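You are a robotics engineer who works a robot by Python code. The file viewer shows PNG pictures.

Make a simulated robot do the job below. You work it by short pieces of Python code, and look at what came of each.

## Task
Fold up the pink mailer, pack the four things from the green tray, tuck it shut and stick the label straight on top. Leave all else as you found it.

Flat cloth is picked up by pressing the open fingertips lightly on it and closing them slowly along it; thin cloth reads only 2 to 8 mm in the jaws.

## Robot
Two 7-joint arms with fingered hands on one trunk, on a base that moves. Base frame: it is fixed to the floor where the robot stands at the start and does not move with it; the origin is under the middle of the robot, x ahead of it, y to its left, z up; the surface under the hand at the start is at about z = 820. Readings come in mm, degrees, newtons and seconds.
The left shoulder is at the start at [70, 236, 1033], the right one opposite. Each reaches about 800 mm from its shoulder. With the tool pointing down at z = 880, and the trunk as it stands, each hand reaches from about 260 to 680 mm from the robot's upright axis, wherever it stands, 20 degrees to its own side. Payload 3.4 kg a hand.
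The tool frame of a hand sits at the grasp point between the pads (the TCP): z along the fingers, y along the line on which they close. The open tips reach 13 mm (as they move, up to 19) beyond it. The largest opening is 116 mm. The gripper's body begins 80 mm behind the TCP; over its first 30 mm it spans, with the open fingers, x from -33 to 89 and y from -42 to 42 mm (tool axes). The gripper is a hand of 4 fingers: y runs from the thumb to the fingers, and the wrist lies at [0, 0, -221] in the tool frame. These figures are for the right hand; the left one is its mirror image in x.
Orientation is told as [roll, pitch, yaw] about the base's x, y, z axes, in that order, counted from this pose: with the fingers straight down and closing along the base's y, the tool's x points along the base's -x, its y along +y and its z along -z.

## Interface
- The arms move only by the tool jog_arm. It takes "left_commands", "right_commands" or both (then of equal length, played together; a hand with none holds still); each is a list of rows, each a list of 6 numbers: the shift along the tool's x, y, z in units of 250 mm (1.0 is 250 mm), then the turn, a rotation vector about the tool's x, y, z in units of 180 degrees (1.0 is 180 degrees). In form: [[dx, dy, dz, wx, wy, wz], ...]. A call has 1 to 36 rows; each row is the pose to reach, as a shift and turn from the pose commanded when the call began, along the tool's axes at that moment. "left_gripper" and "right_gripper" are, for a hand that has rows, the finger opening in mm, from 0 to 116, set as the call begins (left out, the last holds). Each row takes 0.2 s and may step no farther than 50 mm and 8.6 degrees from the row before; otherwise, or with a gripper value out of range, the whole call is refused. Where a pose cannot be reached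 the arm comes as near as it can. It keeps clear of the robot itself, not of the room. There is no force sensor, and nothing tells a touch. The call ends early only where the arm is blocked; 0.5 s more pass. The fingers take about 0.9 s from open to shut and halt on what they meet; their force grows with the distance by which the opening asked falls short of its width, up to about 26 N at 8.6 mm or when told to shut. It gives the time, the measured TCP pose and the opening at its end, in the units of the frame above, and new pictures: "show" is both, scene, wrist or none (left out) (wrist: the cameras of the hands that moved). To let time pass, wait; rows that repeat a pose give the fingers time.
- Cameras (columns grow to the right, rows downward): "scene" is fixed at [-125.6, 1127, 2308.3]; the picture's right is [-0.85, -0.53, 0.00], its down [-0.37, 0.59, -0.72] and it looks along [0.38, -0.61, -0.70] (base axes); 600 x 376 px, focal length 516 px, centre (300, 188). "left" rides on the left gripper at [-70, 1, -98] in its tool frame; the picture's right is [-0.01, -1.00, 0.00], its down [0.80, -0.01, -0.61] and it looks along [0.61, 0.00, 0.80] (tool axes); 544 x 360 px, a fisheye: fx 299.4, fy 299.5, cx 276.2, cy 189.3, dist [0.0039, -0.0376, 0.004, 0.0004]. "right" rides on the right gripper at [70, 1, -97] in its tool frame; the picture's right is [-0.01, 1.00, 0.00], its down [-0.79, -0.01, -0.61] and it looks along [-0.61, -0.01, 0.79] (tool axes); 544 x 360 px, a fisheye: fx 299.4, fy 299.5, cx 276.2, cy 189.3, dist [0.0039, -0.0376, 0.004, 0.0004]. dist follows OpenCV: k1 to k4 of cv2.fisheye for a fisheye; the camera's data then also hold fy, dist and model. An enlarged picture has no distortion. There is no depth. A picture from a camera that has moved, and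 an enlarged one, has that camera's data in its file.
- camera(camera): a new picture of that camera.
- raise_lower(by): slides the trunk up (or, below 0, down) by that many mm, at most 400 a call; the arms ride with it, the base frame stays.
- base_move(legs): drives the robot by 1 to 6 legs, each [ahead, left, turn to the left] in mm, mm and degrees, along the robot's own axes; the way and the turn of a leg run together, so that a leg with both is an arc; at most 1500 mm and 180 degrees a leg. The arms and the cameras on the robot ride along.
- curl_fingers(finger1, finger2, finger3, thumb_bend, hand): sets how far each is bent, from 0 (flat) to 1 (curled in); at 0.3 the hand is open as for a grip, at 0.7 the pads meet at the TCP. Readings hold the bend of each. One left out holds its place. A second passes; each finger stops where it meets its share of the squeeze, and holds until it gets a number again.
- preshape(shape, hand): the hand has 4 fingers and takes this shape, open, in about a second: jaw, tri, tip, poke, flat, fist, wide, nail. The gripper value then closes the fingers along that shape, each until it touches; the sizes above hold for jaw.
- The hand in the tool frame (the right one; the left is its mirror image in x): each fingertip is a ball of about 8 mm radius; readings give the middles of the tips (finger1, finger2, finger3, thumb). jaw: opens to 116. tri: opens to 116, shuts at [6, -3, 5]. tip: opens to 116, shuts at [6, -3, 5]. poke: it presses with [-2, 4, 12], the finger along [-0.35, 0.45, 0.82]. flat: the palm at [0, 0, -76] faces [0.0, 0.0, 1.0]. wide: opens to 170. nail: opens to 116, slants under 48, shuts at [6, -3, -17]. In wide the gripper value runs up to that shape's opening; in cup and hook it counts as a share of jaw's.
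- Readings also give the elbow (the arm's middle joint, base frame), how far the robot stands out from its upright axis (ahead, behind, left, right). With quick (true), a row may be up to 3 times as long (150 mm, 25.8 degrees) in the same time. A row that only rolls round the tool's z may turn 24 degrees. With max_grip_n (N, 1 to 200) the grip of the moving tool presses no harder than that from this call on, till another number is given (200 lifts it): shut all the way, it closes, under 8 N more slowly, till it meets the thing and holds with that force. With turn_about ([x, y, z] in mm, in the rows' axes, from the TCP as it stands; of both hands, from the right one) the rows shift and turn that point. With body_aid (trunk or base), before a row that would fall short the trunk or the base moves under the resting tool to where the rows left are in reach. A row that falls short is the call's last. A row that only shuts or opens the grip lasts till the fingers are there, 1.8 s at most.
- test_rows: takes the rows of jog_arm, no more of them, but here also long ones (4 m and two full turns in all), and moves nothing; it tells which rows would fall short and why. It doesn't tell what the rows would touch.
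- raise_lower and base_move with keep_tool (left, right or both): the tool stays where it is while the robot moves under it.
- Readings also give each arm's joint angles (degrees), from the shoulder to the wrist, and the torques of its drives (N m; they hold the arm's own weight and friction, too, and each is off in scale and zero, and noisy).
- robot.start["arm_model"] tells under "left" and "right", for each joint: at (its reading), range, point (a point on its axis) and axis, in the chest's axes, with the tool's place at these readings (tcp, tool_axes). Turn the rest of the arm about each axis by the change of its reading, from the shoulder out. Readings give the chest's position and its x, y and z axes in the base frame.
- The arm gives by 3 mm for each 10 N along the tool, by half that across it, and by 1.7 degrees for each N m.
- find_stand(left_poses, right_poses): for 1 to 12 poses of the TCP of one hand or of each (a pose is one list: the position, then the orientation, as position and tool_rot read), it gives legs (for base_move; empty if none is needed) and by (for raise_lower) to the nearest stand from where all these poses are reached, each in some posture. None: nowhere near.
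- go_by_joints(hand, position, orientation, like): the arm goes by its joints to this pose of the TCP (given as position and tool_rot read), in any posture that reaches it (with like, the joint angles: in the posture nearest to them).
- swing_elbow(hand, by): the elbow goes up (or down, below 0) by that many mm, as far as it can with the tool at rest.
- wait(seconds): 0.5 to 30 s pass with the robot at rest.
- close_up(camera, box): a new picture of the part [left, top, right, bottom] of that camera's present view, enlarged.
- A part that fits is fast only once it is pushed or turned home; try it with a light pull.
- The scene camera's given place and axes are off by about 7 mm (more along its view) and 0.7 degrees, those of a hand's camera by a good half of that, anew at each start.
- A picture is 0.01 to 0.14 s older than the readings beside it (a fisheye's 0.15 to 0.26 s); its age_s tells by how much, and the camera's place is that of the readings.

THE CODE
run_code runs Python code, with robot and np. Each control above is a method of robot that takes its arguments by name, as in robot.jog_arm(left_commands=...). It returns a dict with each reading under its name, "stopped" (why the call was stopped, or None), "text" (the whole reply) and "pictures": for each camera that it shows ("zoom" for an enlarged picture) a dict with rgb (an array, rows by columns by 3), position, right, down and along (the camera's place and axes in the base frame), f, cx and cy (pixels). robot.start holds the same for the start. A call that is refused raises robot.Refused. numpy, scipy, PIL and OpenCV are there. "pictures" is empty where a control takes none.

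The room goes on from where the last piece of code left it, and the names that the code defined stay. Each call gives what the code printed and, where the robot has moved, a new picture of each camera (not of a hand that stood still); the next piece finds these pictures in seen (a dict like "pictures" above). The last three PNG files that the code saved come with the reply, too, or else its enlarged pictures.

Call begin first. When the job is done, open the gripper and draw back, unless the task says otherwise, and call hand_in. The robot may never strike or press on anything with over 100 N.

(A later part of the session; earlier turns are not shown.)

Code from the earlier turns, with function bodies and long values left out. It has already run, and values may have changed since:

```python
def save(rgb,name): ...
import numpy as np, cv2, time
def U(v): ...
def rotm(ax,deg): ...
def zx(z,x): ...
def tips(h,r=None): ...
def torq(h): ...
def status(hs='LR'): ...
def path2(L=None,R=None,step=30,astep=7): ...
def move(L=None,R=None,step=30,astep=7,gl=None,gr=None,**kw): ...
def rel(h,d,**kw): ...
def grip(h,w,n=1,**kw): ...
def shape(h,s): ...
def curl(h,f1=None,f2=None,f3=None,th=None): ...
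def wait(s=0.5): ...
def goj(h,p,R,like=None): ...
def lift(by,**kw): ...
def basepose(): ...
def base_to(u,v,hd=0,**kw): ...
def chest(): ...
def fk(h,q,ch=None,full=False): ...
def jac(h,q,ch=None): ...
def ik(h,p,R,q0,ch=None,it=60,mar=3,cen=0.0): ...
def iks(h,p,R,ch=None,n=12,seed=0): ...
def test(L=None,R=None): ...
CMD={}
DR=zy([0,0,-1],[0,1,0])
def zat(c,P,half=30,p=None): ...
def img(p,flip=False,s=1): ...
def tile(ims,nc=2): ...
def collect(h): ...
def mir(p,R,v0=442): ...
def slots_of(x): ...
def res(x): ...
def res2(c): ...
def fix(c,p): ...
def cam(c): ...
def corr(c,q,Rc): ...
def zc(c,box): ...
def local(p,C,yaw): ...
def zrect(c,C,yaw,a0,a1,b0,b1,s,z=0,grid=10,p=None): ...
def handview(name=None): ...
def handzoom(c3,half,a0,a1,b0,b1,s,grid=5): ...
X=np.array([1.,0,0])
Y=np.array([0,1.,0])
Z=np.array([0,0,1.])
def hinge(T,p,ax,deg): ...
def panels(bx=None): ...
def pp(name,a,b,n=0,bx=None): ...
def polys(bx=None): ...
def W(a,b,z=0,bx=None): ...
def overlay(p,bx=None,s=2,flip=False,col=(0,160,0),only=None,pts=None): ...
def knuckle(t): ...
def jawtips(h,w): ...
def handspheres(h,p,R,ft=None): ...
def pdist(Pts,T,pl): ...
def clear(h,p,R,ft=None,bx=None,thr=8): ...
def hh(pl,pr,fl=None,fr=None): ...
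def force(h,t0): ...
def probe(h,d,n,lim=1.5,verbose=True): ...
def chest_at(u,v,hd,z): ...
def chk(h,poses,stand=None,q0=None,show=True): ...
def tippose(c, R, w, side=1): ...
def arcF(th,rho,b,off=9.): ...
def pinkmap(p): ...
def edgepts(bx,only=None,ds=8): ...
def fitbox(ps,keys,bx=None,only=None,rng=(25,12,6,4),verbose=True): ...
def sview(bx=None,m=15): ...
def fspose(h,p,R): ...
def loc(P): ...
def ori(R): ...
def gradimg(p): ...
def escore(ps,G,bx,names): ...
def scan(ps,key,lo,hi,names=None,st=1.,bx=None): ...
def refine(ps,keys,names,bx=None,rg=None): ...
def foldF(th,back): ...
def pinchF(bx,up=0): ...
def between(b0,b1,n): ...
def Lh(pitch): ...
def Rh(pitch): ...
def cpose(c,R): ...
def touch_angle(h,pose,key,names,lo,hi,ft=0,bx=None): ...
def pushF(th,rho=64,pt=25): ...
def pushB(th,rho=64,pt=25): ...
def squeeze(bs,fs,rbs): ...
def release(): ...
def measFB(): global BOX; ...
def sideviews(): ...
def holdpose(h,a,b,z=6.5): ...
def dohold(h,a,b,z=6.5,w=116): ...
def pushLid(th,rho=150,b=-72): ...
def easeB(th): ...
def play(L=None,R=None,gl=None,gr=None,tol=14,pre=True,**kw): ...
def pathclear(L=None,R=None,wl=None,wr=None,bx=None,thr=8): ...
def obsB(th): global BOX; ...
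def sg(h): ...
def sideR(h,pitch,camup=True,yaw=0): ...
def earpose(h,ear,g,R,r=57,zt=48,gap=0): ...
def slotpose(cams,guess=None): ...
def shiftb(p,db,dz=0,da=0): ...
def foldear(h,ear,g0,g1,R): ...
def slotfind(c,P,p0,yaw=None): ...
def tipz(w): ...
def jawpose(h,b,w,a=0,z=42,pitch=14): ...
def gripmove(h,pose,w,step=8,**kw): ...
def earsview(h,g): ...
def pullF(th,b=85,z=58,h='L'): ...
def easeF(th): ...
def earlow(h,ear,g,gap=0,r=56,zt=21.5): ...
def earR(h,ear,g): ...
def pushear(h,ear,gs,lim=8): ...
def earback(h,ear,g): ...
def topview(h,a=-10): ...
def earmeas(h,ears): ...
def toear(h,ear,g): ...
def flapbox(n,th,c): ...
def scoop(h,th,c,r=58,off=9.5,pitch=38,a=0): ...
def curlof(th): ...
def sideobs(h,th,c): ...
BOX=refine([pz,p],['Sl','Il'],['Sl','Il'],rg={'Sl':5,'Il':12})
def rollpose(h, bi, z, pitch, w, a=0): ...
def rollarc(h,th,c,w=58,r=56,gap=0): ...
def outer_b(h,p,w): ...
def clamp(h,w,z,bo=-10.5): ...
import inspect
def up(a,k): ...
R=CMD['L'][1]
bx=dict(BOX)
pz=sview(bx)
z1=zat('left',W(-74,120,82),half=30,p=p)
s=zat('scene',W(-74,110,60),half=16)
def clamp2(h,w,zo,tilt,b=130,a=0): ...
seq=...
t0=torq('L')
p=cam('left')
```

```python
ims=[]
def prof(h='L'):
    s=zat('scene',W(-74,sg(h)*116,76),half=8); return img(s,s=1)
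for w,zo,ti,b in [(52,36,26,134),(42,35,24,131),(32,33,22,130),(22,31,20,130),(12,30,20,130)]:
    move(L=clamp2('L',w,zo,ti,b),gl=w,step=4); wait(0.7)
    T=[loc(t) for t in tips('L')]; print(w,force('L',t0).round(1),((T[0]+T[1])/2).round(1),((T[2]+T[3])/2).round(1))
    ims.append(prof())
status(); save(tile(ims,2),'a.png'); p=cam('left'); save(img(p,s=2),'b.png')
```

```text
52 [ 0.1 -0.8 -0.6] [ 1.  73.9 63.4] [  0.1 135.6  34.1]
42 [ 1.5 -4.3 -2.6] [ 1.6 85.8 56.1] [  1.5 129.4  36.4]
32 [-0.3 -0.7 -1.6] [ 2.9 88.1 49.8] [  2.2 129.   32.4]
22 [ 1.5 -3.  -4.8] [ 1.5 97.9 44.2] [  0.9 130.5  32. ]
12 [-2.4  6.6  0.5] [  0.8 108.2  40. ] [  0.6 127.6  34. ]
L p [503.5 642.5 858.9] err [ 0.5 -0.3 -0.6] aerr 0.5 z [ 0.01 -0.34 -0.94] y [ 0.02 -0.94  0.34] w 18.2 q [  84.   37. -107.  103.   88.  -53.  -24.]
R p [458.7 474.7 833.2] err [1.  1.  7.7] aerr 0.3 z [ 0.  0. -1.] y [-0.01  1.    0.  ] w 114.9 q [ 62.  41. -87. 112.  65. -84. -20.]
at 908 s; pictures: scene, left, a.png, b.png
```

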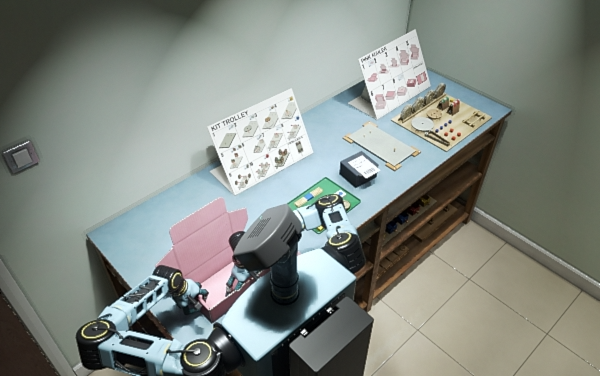

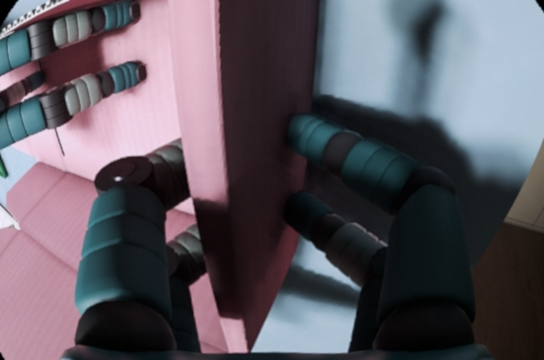

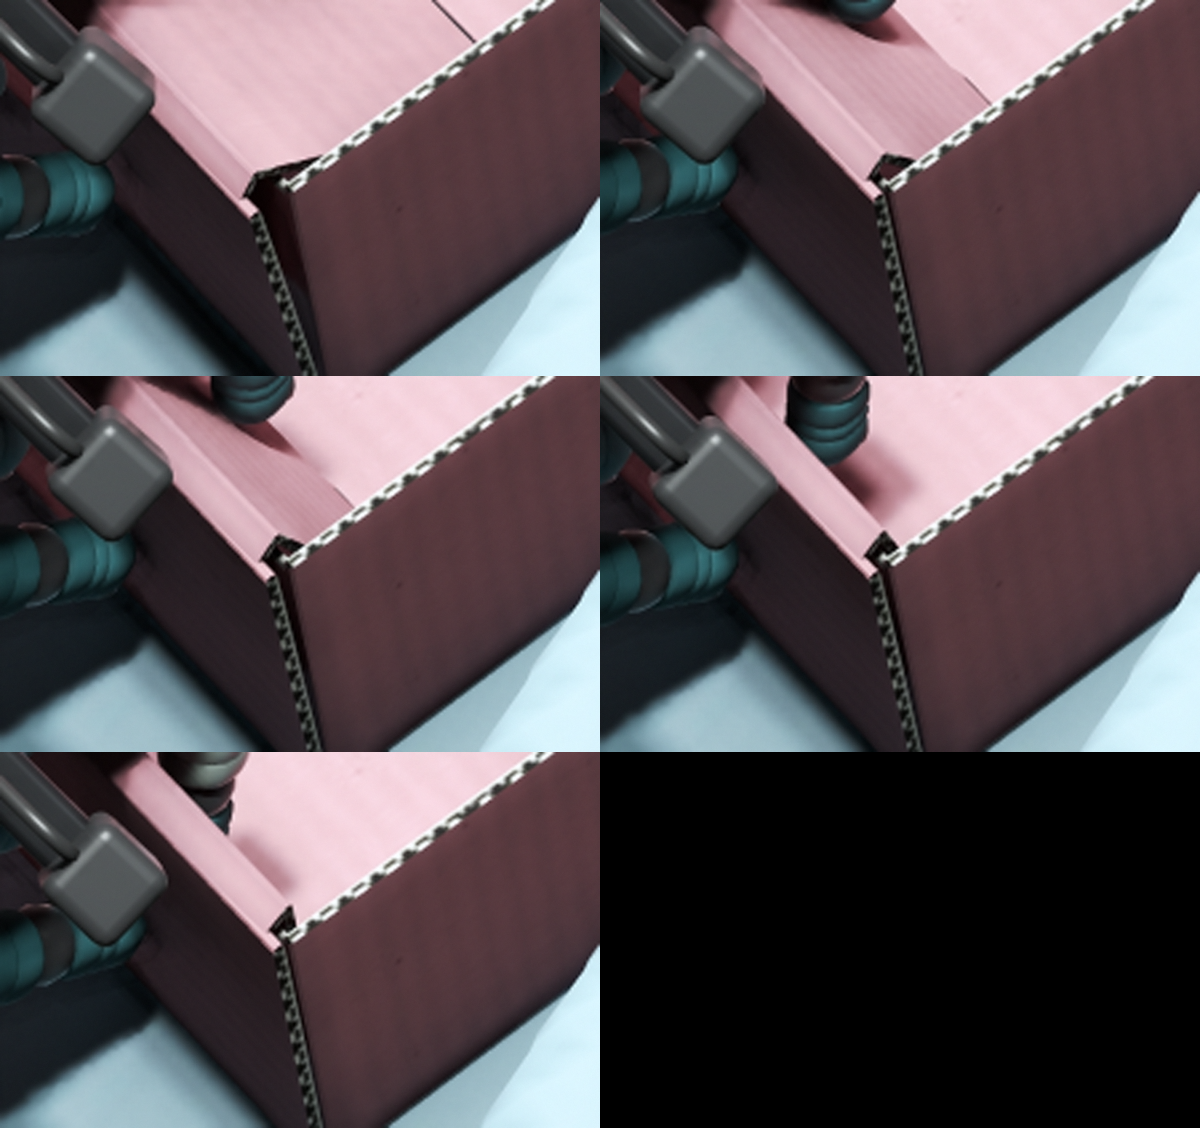

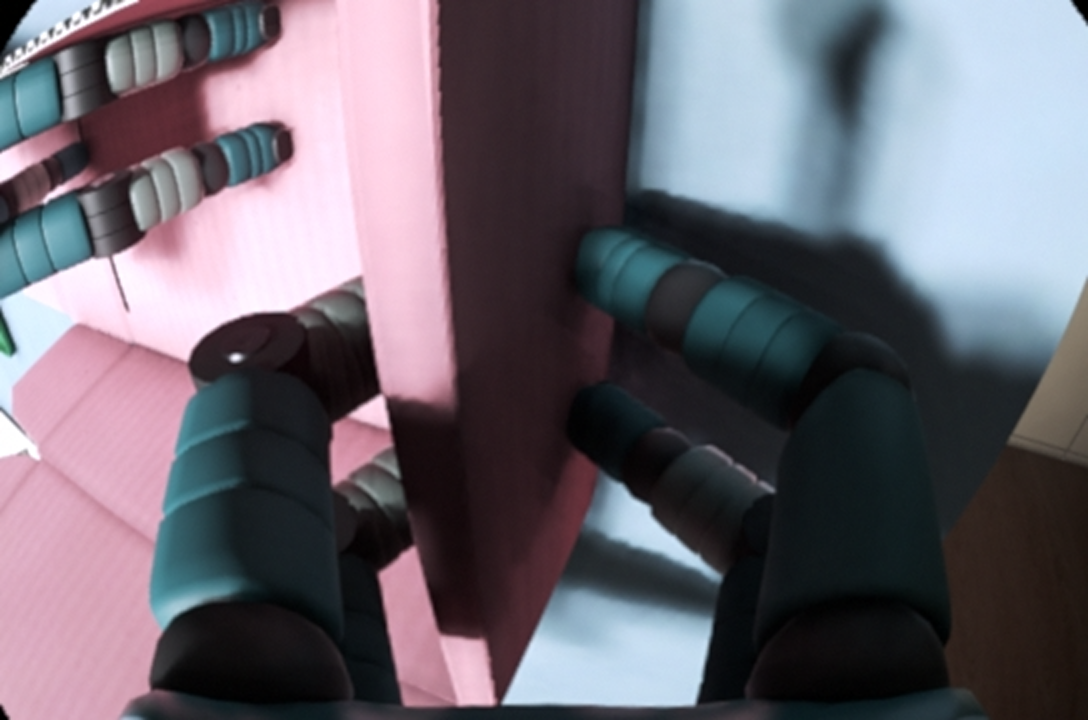

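```python
ims=[]
T=[loc(t) for t in tips('L')]; c0=np.mean(T,0); print(c0)
def tiltc(h,c,tilt):
    R=sideR(h,90-tilt,False,yaw=BOX['yaw']*sg(h)); return cpose(W(*c),R)
grip('L',0,1)
for ti,dz in [(20,1),(12,2),(4,3),(-4,4)]:
    move(L=tiltc('L',(0,118,c0[2]-dz),ti),step=3,astep=3); wait(0.5)
    T=[loc(t) for t in tips('L')]; print(ti,force('L',t0).round(1),((T[0]+T[1])/2).round(1),((T[2]+T[3])/2).round(1))
    ims.append(prof())
status(); save(tile(ims,2),'a.png'); p=cam('left'); save(img(p,s=2),'b.png')
```

```text
[  0.70363329 117.91017397  36.99538682]
20 [-1.1  8.2  2.9] [  0.2 109.4  40.5] [  0.2 128.7  34.5]
12 [-0.7  8.1  4.4] [  0.3 108.6  38.3] [  0.3 127.1  33.3]
4 [0.2 6.2 1.2] [  0.9 108.5  38.2] [  0.9 126.9  35.9]
-4 [ 2.2  9.8 -0.2] [  0.4 108.5  37.3] [  1.1 126.4  36.6]
L p [503.5 640.5 858.2] err [ 0.6 -1.3  0.2] aerr 0.4 z [ 0.    0.07 -1.  ] y [ 0.03 -1.   -0.07] w 18.2 q [  89.   19. -111.   94.   86.  -73.  -13.]
R p [458.5 476.3 833.7] err [0.8 2.6 8.2] aerr 0.4 z [ 0.  0. -1.] y [-0.02  1.    0.  ] w 114.9 q [ 62.  41. -87. 112.  65. -83. -20.]
at 914 s; pictures: scene, left, a.png, b.png
```

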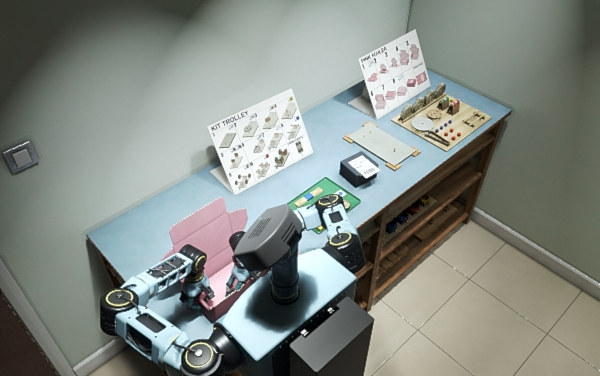

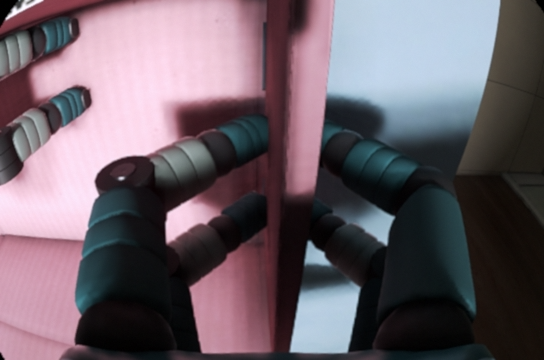

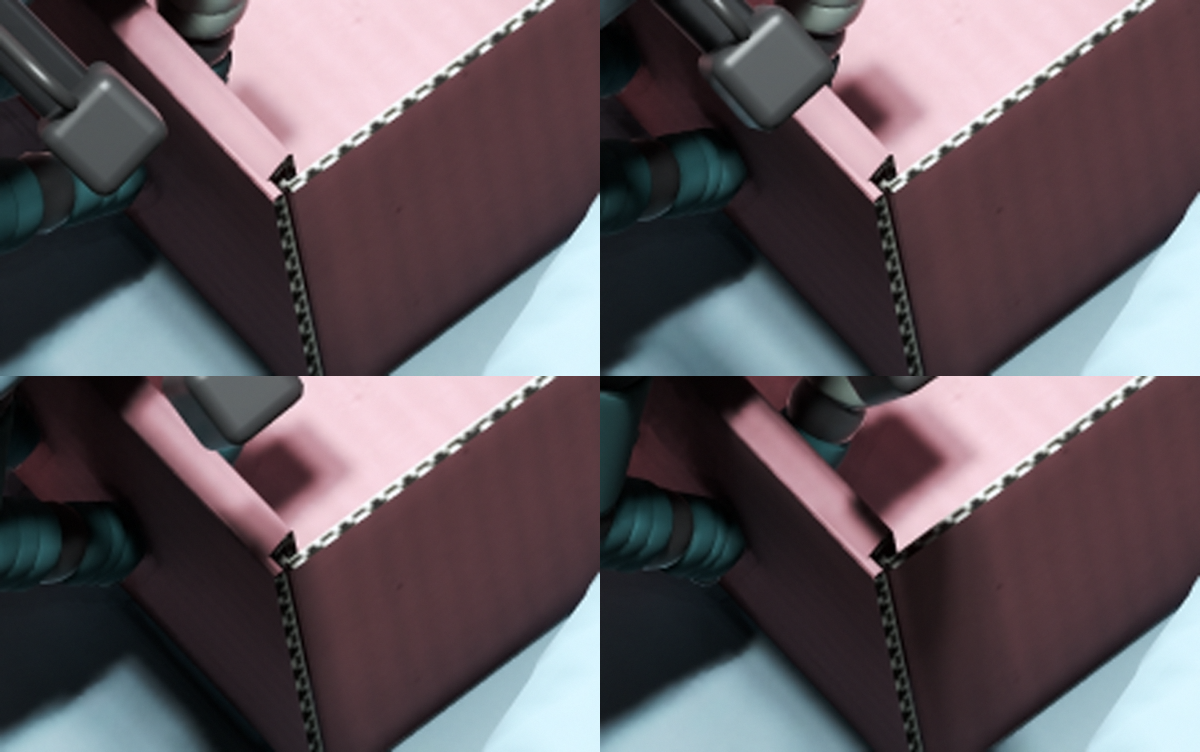

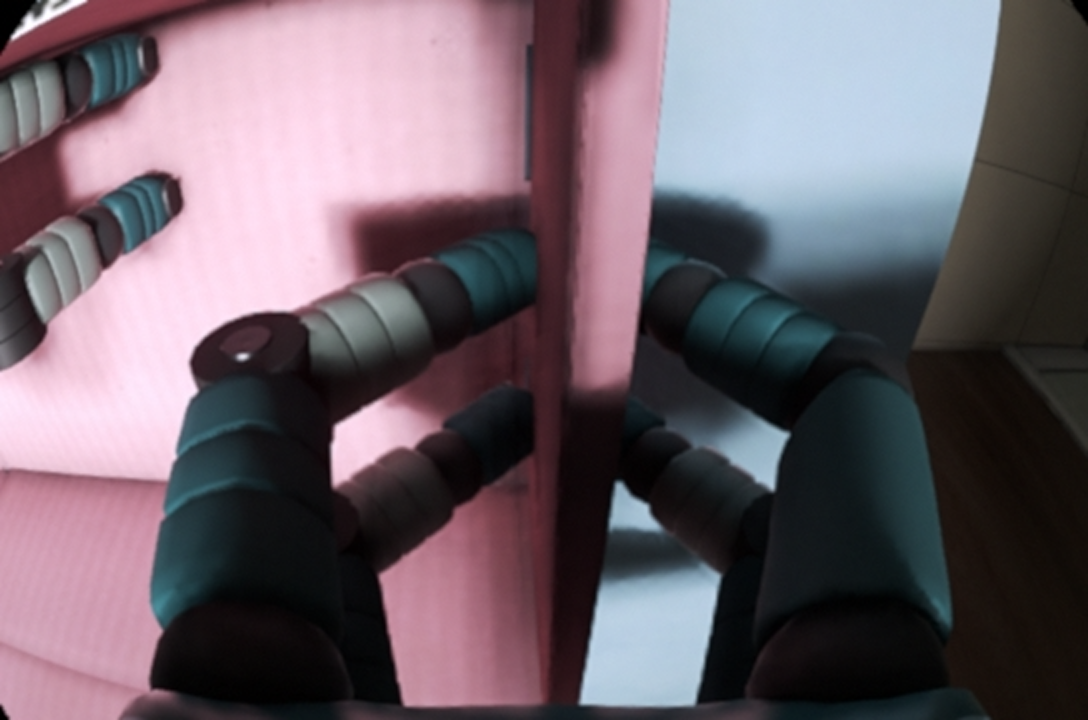

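```python
p=cam('left')
z1=zat('left',W(-40,114,2),half=34,p=p)
bx=dict(BOX); bx.update(Sl=90,Ml=70,Il=111,eBl=90)
save(img(z1,s=2),'a.png'); save(overlay(z1,bx,s=2,only=['Il'],pts=[W(-56.5,112,1.8),W(-56.5,117,1.8),W(-24.5,112,1.8),W(-24.5,117,1.8)]),'b.png'); print(loc(p['position']))
```

```text
[-67.54563017 111.15344398 133.74807002]
at 914 s; pictures: a.png, b.png
```

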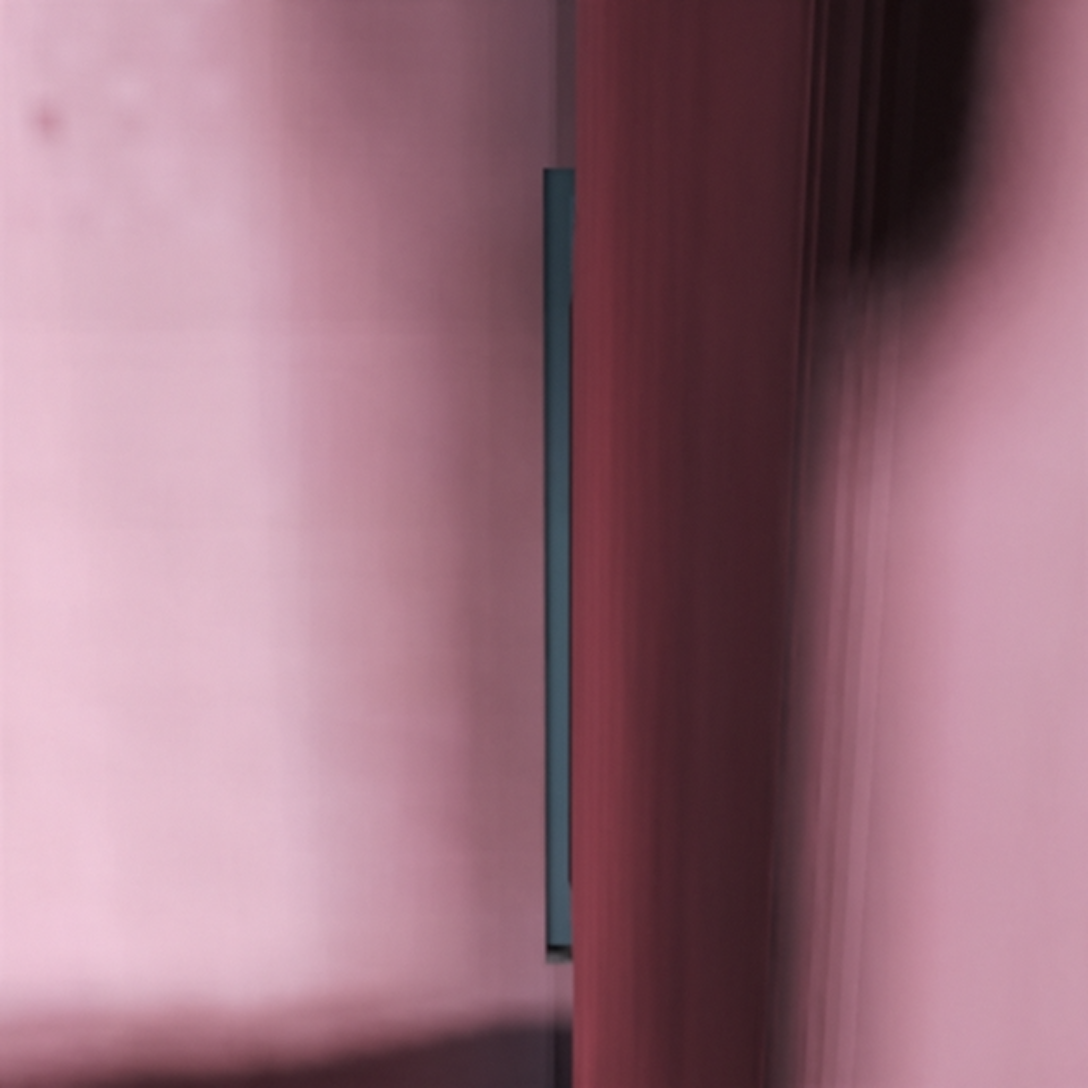

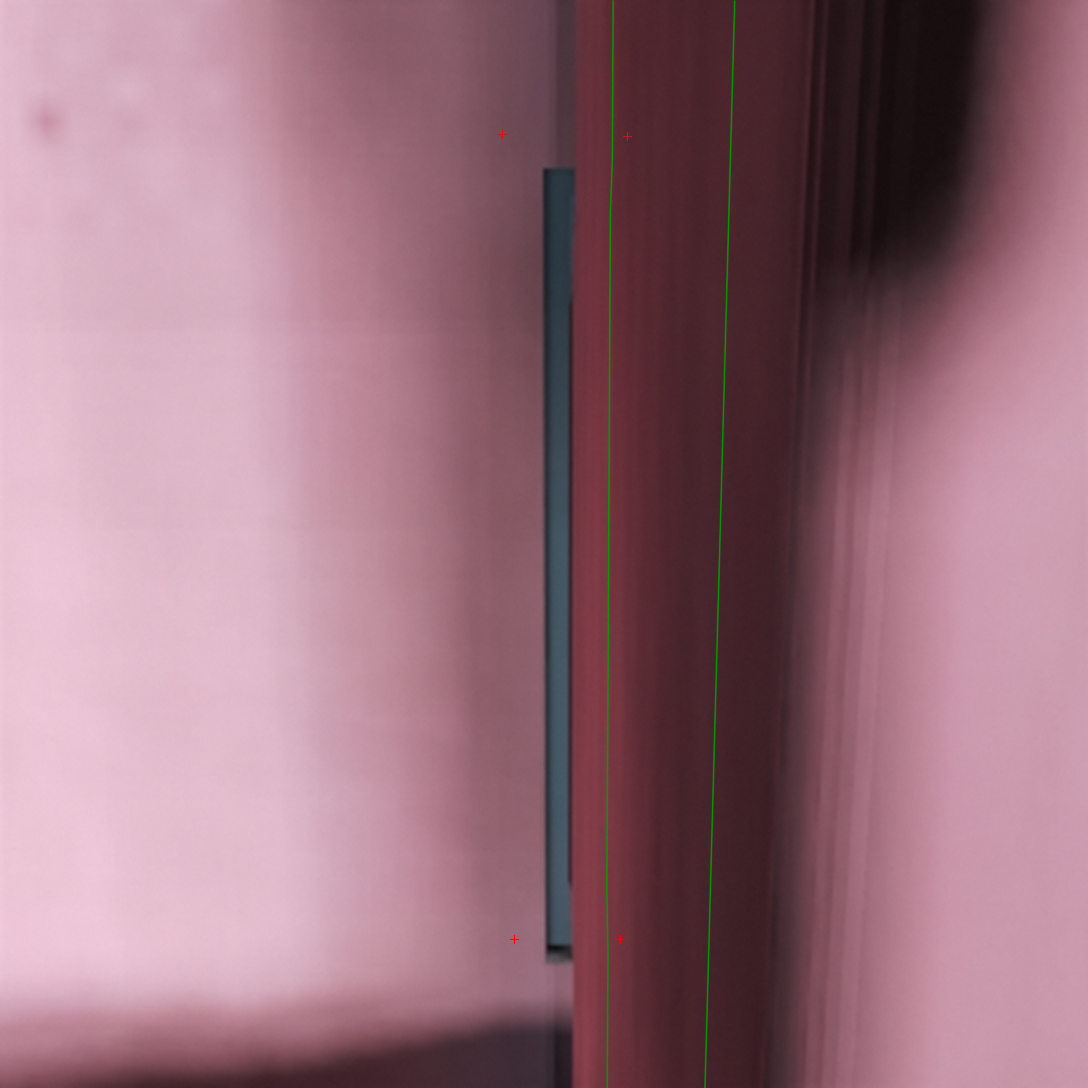

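```python
ims=[]; p0=CMD['L'][0].copy()
for dz in [4,8,12,16]:
    move(L=(p0-[0,0,dz],None),step=2); wait(0.5)
    T=[loc(t) for t in tips('L')]; f=force('L',t0); print(dz,f.round(1),((T[0]+T[1])/2).round(1),((T[2]+T[3])/2).round(1))
    ims.append(prof())
    if f[2]<-32: break
status(); save(tile(ims,2),'a.png'); p=cam('left'); z1=zat('left',W(-40,114,2),half=34,p=p); save(img(z1,s=1.5),'b.png')
```

```text
4 [ 2.7  5.9 -9.9] [  0.2 107.8  37.2] [  1.2 125.9  36.3]
8 [  2.9   4.2 -22.9] [  0.1 107.9  37.1] [  0.6 127.1  36.3]
12 [  6.1   4.8 -33.4] [  1.8 108.2  36.4] [  2.  127.1  36. ]
L p [504.9 639.9 856.8] err [ 2.  -2.  10.8] aerr 0.6 z [ 0.01  0.07 -1.  ] y [ 0.03 -1.   -0.07] w 19.3 q [  88.   18. -111.   93.   86.  -73.  -13.]
R p [457.8 476.9 833.2] err [0.1 3.2 7.7] aerr 0.2 z [ 0. -0. -1.] y [-0.01  1.   -0.  ] w 115.7 q [ 62.  41. -87. 111.  65. -83. -20.]
at 919 s; pictures: scene, a.png, b.png
```

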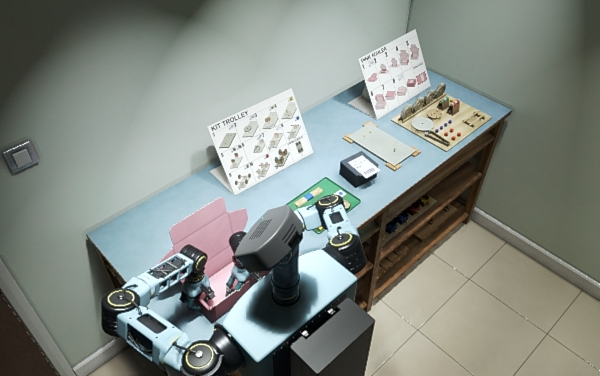

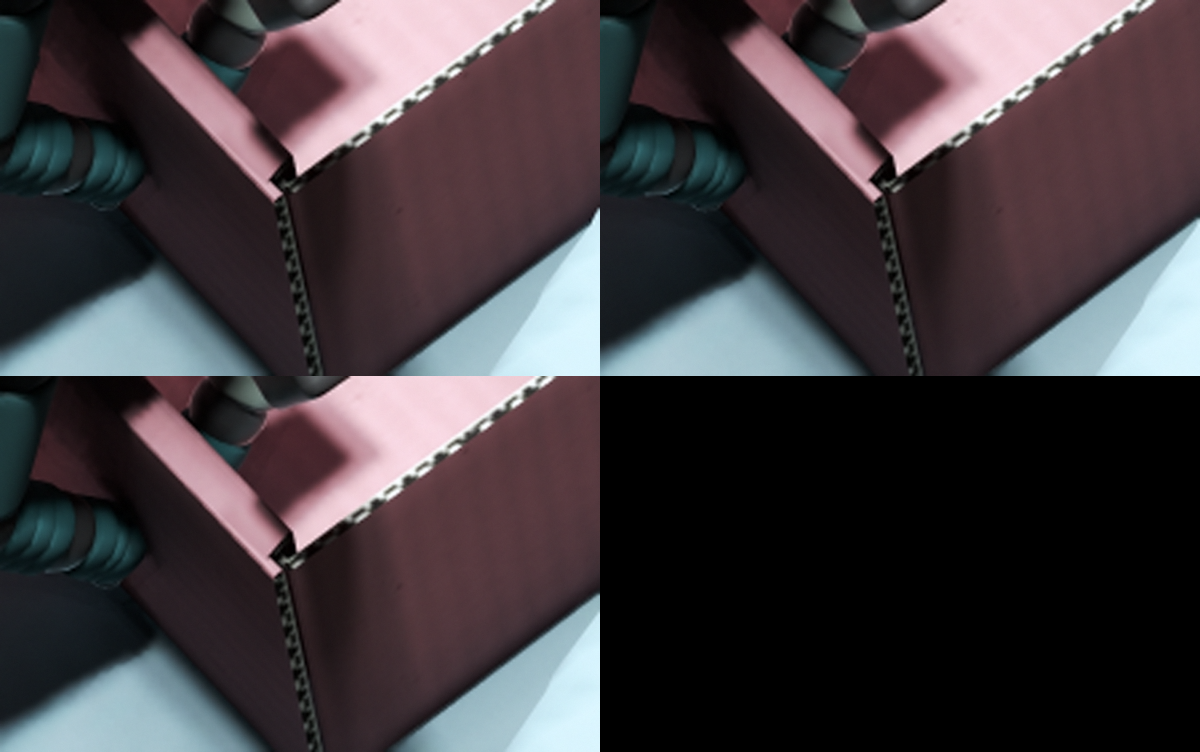

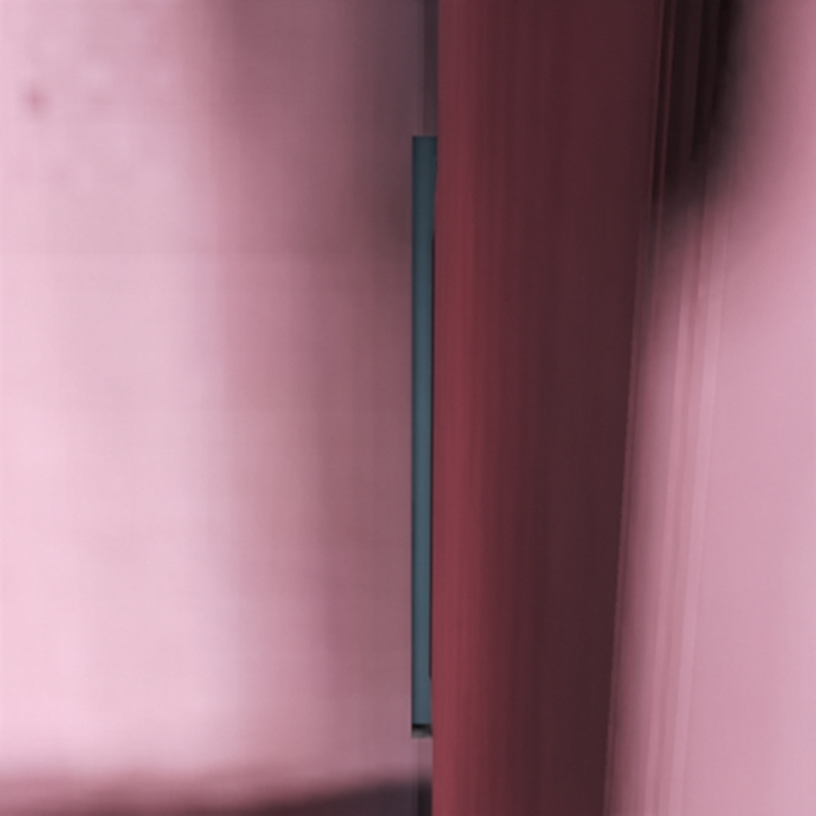

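```python
move(L=(p0+[0,-1,0],None),step=4); wait()
move(R=(W(-47,-50,20),None),step=5); move(R=(W(-40,-55,125),None),step=20); wait(); status()
Rv=ori(zx(np.array([0,0,-1.]),np.array([0,-1.,0])))
print(Rv.round(2), ori(DR).round(2))
for tilt in [0,15]:
    Rt=rotm(X,tilt)@Rv
    print(tilt,Rt[:,2].round(2)); chk('R',[(W(-40,-55,125),rotm(Z,45)@ori(DR)),(W(-40,-55,125),Rv),(W(-35,-25,112),Rt)])
```

```text
L p [505.1 640.  857.1] err [ 2.2 -0.8 -0.9] aerr 0.4 z [ 0.    0.07 -1.  ] y [ 0.02 -1.   -0.07] w 19.1 q [  89.   19. -110.   94.   86.  -73.  -12.]
R p [464.9 469.  943.4] err [ 0.1  0.3 -1.6] aerr 0.3 z [ 0.  0. -1.] y [-0.02  1.    0.  ] w 115.5 q [ 71.  44. -77. 118.  78. -96. -18.]
[[ 0.01 -1.    0.  ]
 [-1.   -0.01  0.  ]
 [ 0.    0.   -1.  ]] [[-1.   -0.01  0.  ]
 [-0.01  1.    0.  ]
 [ 0.    0.   -1.  ]]
0 [ 0.  0. -1.]
R [465. 469. 945.] e 0 0 q [ 88.  44. -95. 117.  86. -85. -62.] mar 27 d 350 wrist/chest [ 397. -124.  -37.] elb [ 353.  187. 1193.]
R [465. 469. 945.] e 0 0 q [  89.   44.  -96.  117.   86.  -84. -107.] mar 27 d 350 wrist/chest [ 397. -124.  -37.] elb [ 353.  187. 1198.]
R [469. 499. 932.] e 0 0 q [  88.   37.  -97.  113.   85.  -83. -104.] mar 31 d 367 wrist/chest [401. -94. -50.] elb [ 371.  213. 1191.]
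15 [ 0.    0.26 -0.97]
R [465. 469. 945.] e 0 0 q [ 88.  44. -95. 117.  86. -85. -62.] mar 27 d 350 wrist/chest [ 397. -124.  -37.] elb [ 353.  187. 1193.]
R [465. 469. 945.] e 0 0 q [  89.   44.  -96.  117.   86.  -84. -107.] mar 27 d 350 wrist/chest [ 397. -124.  -37.] elb [ 353.  187. 1198.]
R [469. 499. 932.] e 0 0 q [  76.   49.  -86.  117.   85.  -75. -113.] mar 27 d 349 wrist/chest [ 401. -151.  -58.] elb [ 333.  169. 1158.]
at 925 s; pictures: scene, right
```

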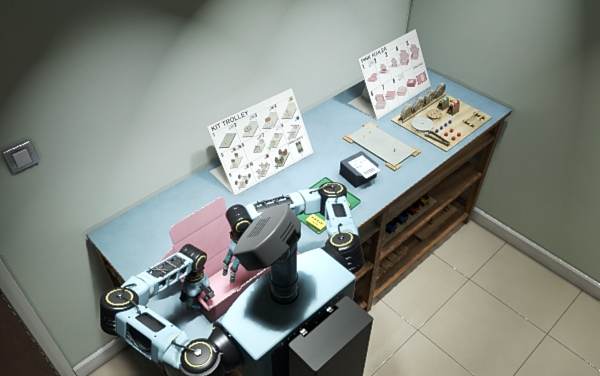

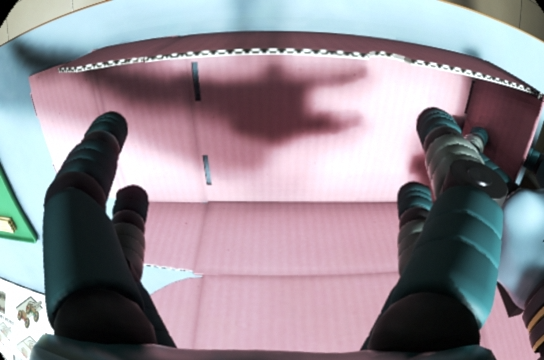

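```python
p=cam('right'); z1=zat('right',W(-45,114,3),half=22,p=p); save(img(z1,s=1.5),'a.png')
move(R=[(W(-30,-50,125),rotm(Z,45)@ori(DR)),(W(-25,-30,112),Rv),(W(-25,-20,108),rotm(X,15)@Rv)],step=20); wait()
p=cam('right'); z1=zat('right',W(-42,114,3),half=22,p=p); save(img(z1,s=2),'b.png'); z2=zat('right',W(42,114,3),half=22,p=p); save(img(z2,s=2),'c.png'); print(loc(p['position']))
```

```text
[ -25.51785309 -105.51725509  182.50331283]
at 929 s; pictures: scene, right, a.png, b.png, c.png
```

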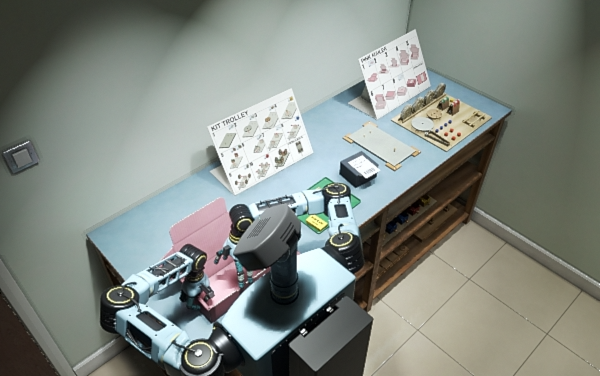

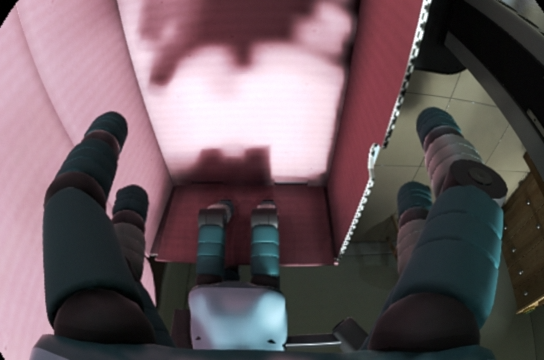

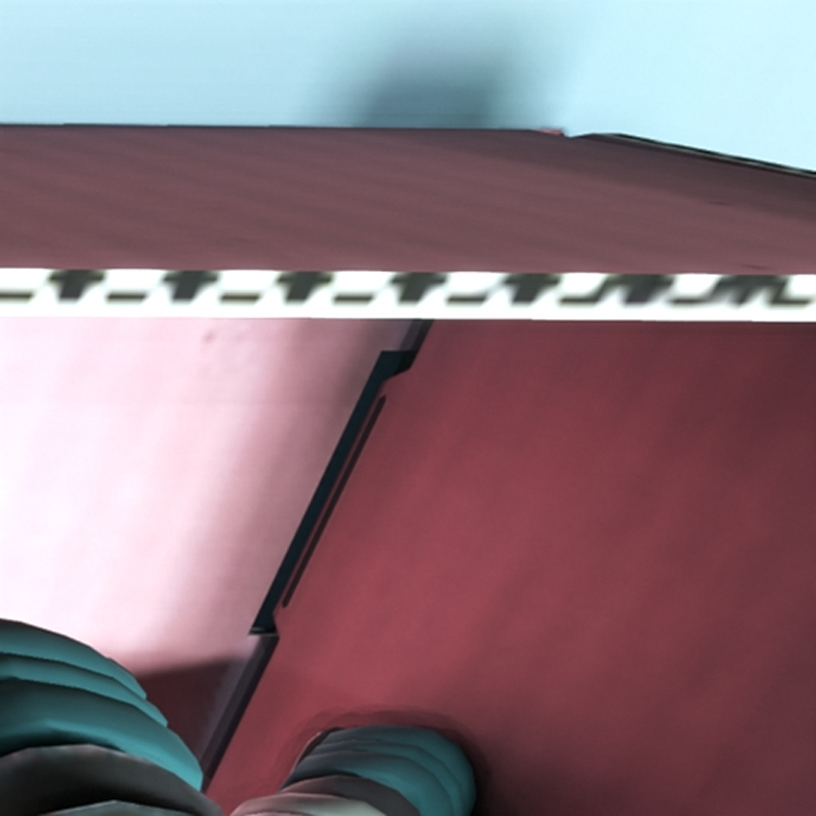

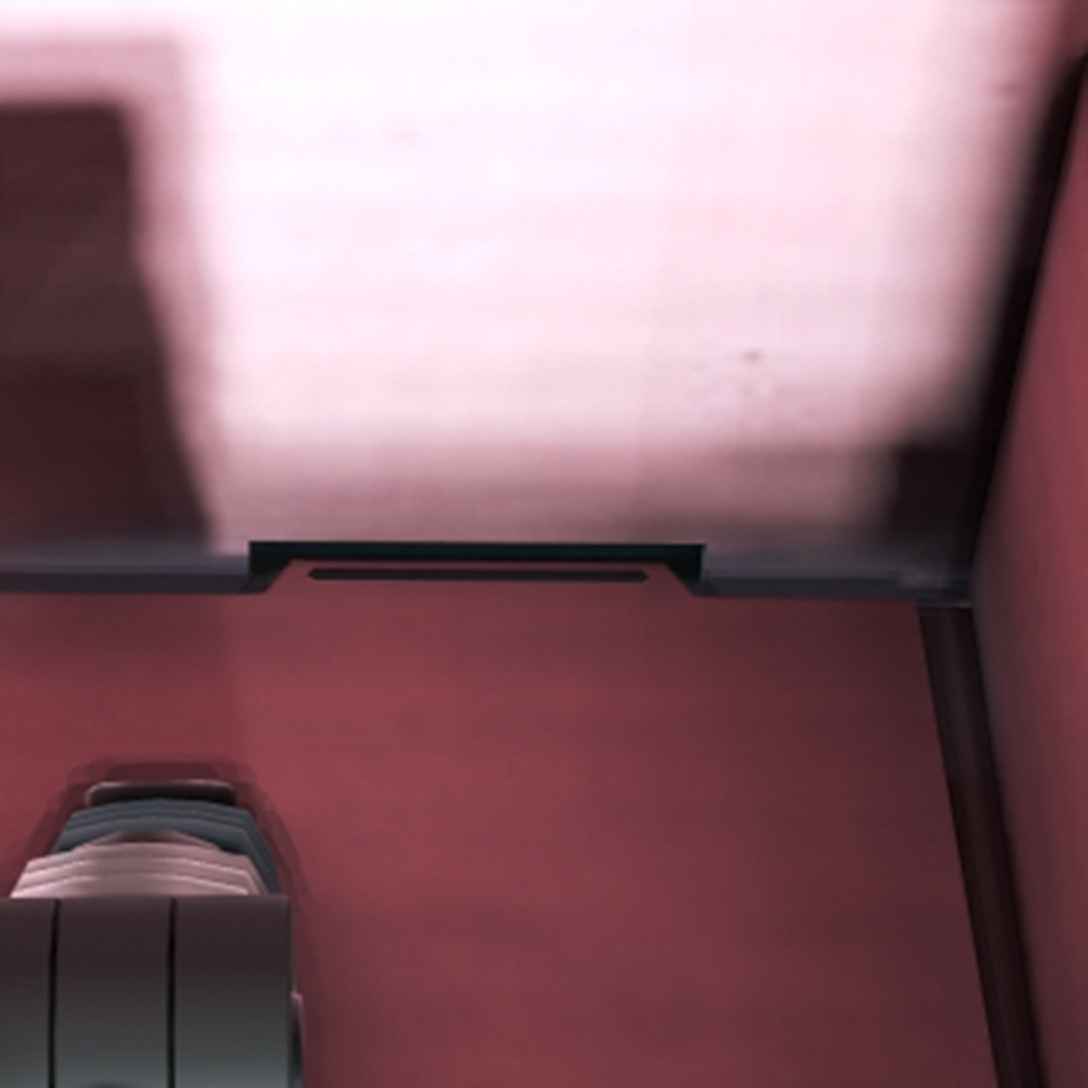

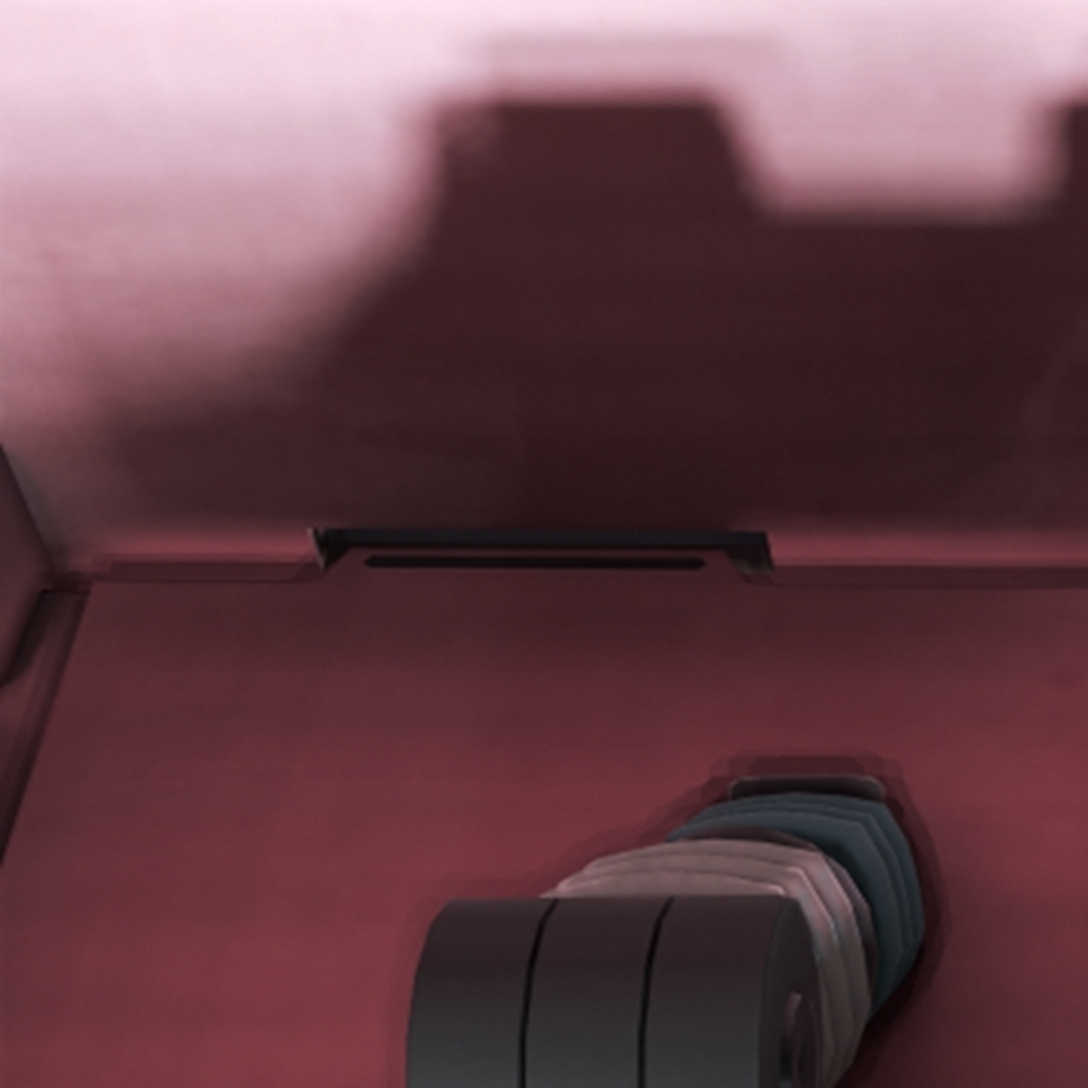

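```python
move(R=(W(-8,-45,112),Rv),gr=80,step=15); move(R=(W(-8,-45,30),Rv),step=15); wait(); tR=torq('R')
move(R=(W(-8,-45,10),Rv),step=4); wait(); print(force('R',tR).round(1)); status()
def palmpose(h,a,b,z,tau):
    R=rotm(Z,BOX['yaw'])@rotm(Y,-tau)@rotm(Z,-BOX['yaw'])@sideR(h,90,False,yaw=BOX['yaw']*sg(h)); return cpose(W(a,b,z),R)
q=palmpose('L',10,117.5,40,35); print(q[1].round(2))
chk('L',[palmpose('L',5,117.5,38,15),q,palmpose('L',10,117.5,20,35)])
p=cam('right'); save(img(p,s=2),'a.png'); z1=zat('right',W(-42,114,3),half=16,p=p); save(img(z1,s=1.5),'b.png')
```

```text
[ -0.3   2.  -17.3]
L p [504.9 640.1 857.1] err [ 2.1 -0.7 -0.9] aerr 0.4 z [ 0.    0.07 -1.  ] y [ 0.02 -1.   -0.07] w 19.1 q [  90.   18. -112.   93.   87.  -72.  -13.]
R p [497.2 479.8 835.1] err [0.5 0.7 5.1] aerr 0.3 z [ 0.  0. -1.] y [-1.   -0.02 -0.  ] w 79.1 q [  67.   37.  -89.  102.   69.  -82. -114.]
[[ 0.82  0.02  0.57]
 [ 0.02 -1.    0.01]
 [ 0.57  0.01 -0.82]]
L [507. 642. 863.] e 0 0 q [ 75.  28. -97. 108.  58. -79.  -4.] mar 36 d 387 wrist/chest [ 382.   49. -126.] elb [ 379.  932. 1134.]
L [510. 642. 864.] e 0 0 q [ 63.  30. -95. 118.  25. -86.   4.] mar 26 d 349 wrist/chest [ 316.   48. -158.] elb [ 357.  941. 1088.]
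L [510. 642. 844.] e 0 0 q [ 54.  30. -90. 115.  19. -86.  -0.] mar 29 d 358 wrist/chest [ 316.   48. -178.] elb [ 339.  940. 1058.]
at 934 s; pictures: scene, right, a.png, b.png
```

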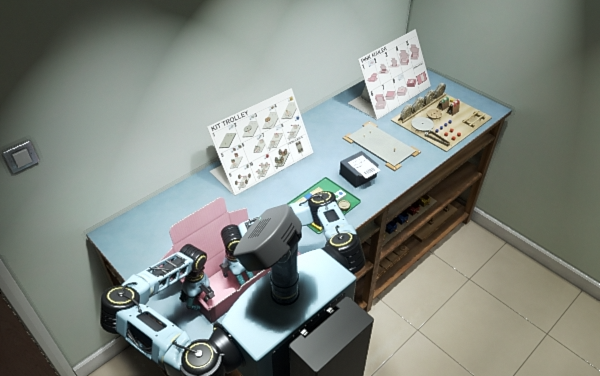

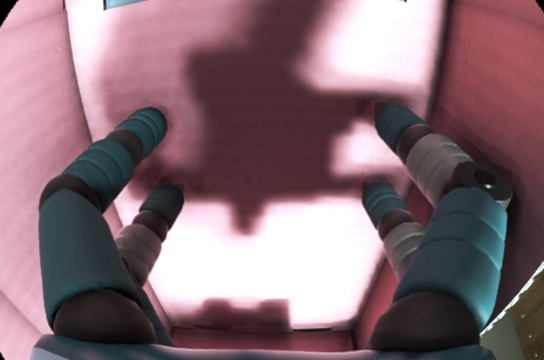

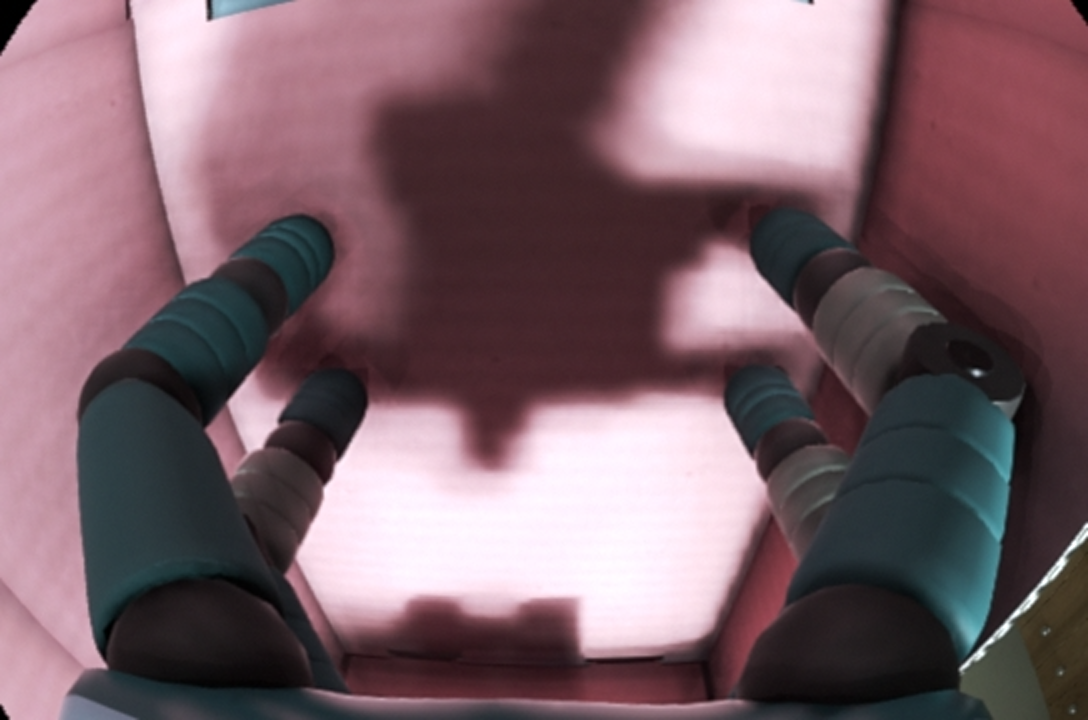

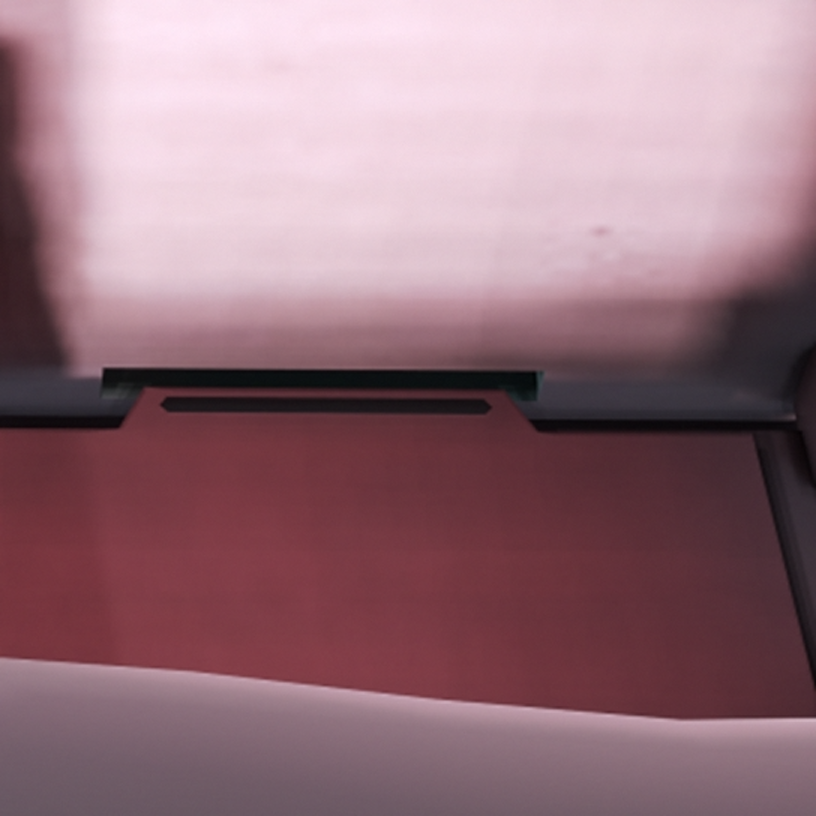

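```python
def tabv(h='L',a=-42,half=12):
    c='right' if h=='L' else 'left'; p=cam(c); return img(zat(c,W(a,sg(h)*114,3),half=half,p=p),s=1)[150:400]
ims=[tabv()]
move(L=palmpose('L',0,115,38,0),gl=32,step=3); wait(0.8); status(); ims.append(tabv())
move(L=[palmpose('L',5,115,40,15),palmpose('L',10,115,42,35)],step=6,astep=4); wait(); status(); ims.append(tabv())
move(L=palmpose('L',10,117.5,42,35),gl=0,max_grip_n=12,step=3); wait(1.0); status(); ims.append(tabv()); t0=torq('L')
print([loc(t).round(1) for t in tips('L')])
save(tile(ims,2),'a.png'); s=zat('scene',W(-50,116,76),half=22); save(img(s,s=1.5),'b.png')
```

```text
L p [504.2 638.4 861.6] err [ 1.3 -0.8 -1.4] aerr 0.4 z [ 0.    0.01 -1.  ] y [ 0.02 -1.   -0.01] w 33.0 q [  90.   21. -111.   96.   87.  -69.  -14.]
R p [496.8 480.  835.3] err [0.2 0.9 5.3] aerr 0.3 z [-0.  0. -1.] y [-1.   -0.02  0.  ] w 79.6 q [  67.   37.  -89.  102.   69.  -82. -114.]
L p [510.7 639.1 865.2] err [ 0.7 -0.2 -0.9] aerr 0.2 z [ 0.58  0.01 -0.82] y [ 0.02 -1.    0.01] w 31.1 q [  93.   20. -123.  117.   40.  -72.   27.]
R p [497.1 480.4 835.4] err [0.5 1.3 5.4] aerr 0.6 z [ 0.01  0.   -1.  ] y [-1.   -0.02 -0.01] w 82.9 q [  68.   37.  -90.  102.   70.  -81. -114.]
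L p [512.1 644.6 864. ] err [ 2.1  2.9 -2.1] aerr 0.4 z [ 0.57  0.01 -0.82] y [ 0.02 -1.    0.  ] w 11.2 q [  93.   20. -123.  118.   40.  -72.   27.]
R p [498.3 480.2 835.1] err [1.7 1.1 5.1] aerr 0.4 z [ 0.  0. -1.] y [-1.   -0.02 -0.  ] w 71.5 q [  68.   37.  -90.  102.   70.  -81. -114.]
[array([ -4.8, 107.7,  31.4]), array([ 27.1, 107.7,  52.5]), array([ 26.5, 127.7,  52. ]), array([ -3.4, 128.6,  30.8])]
at 941 s; pictures: scene, right, left, a.png, b.png
```

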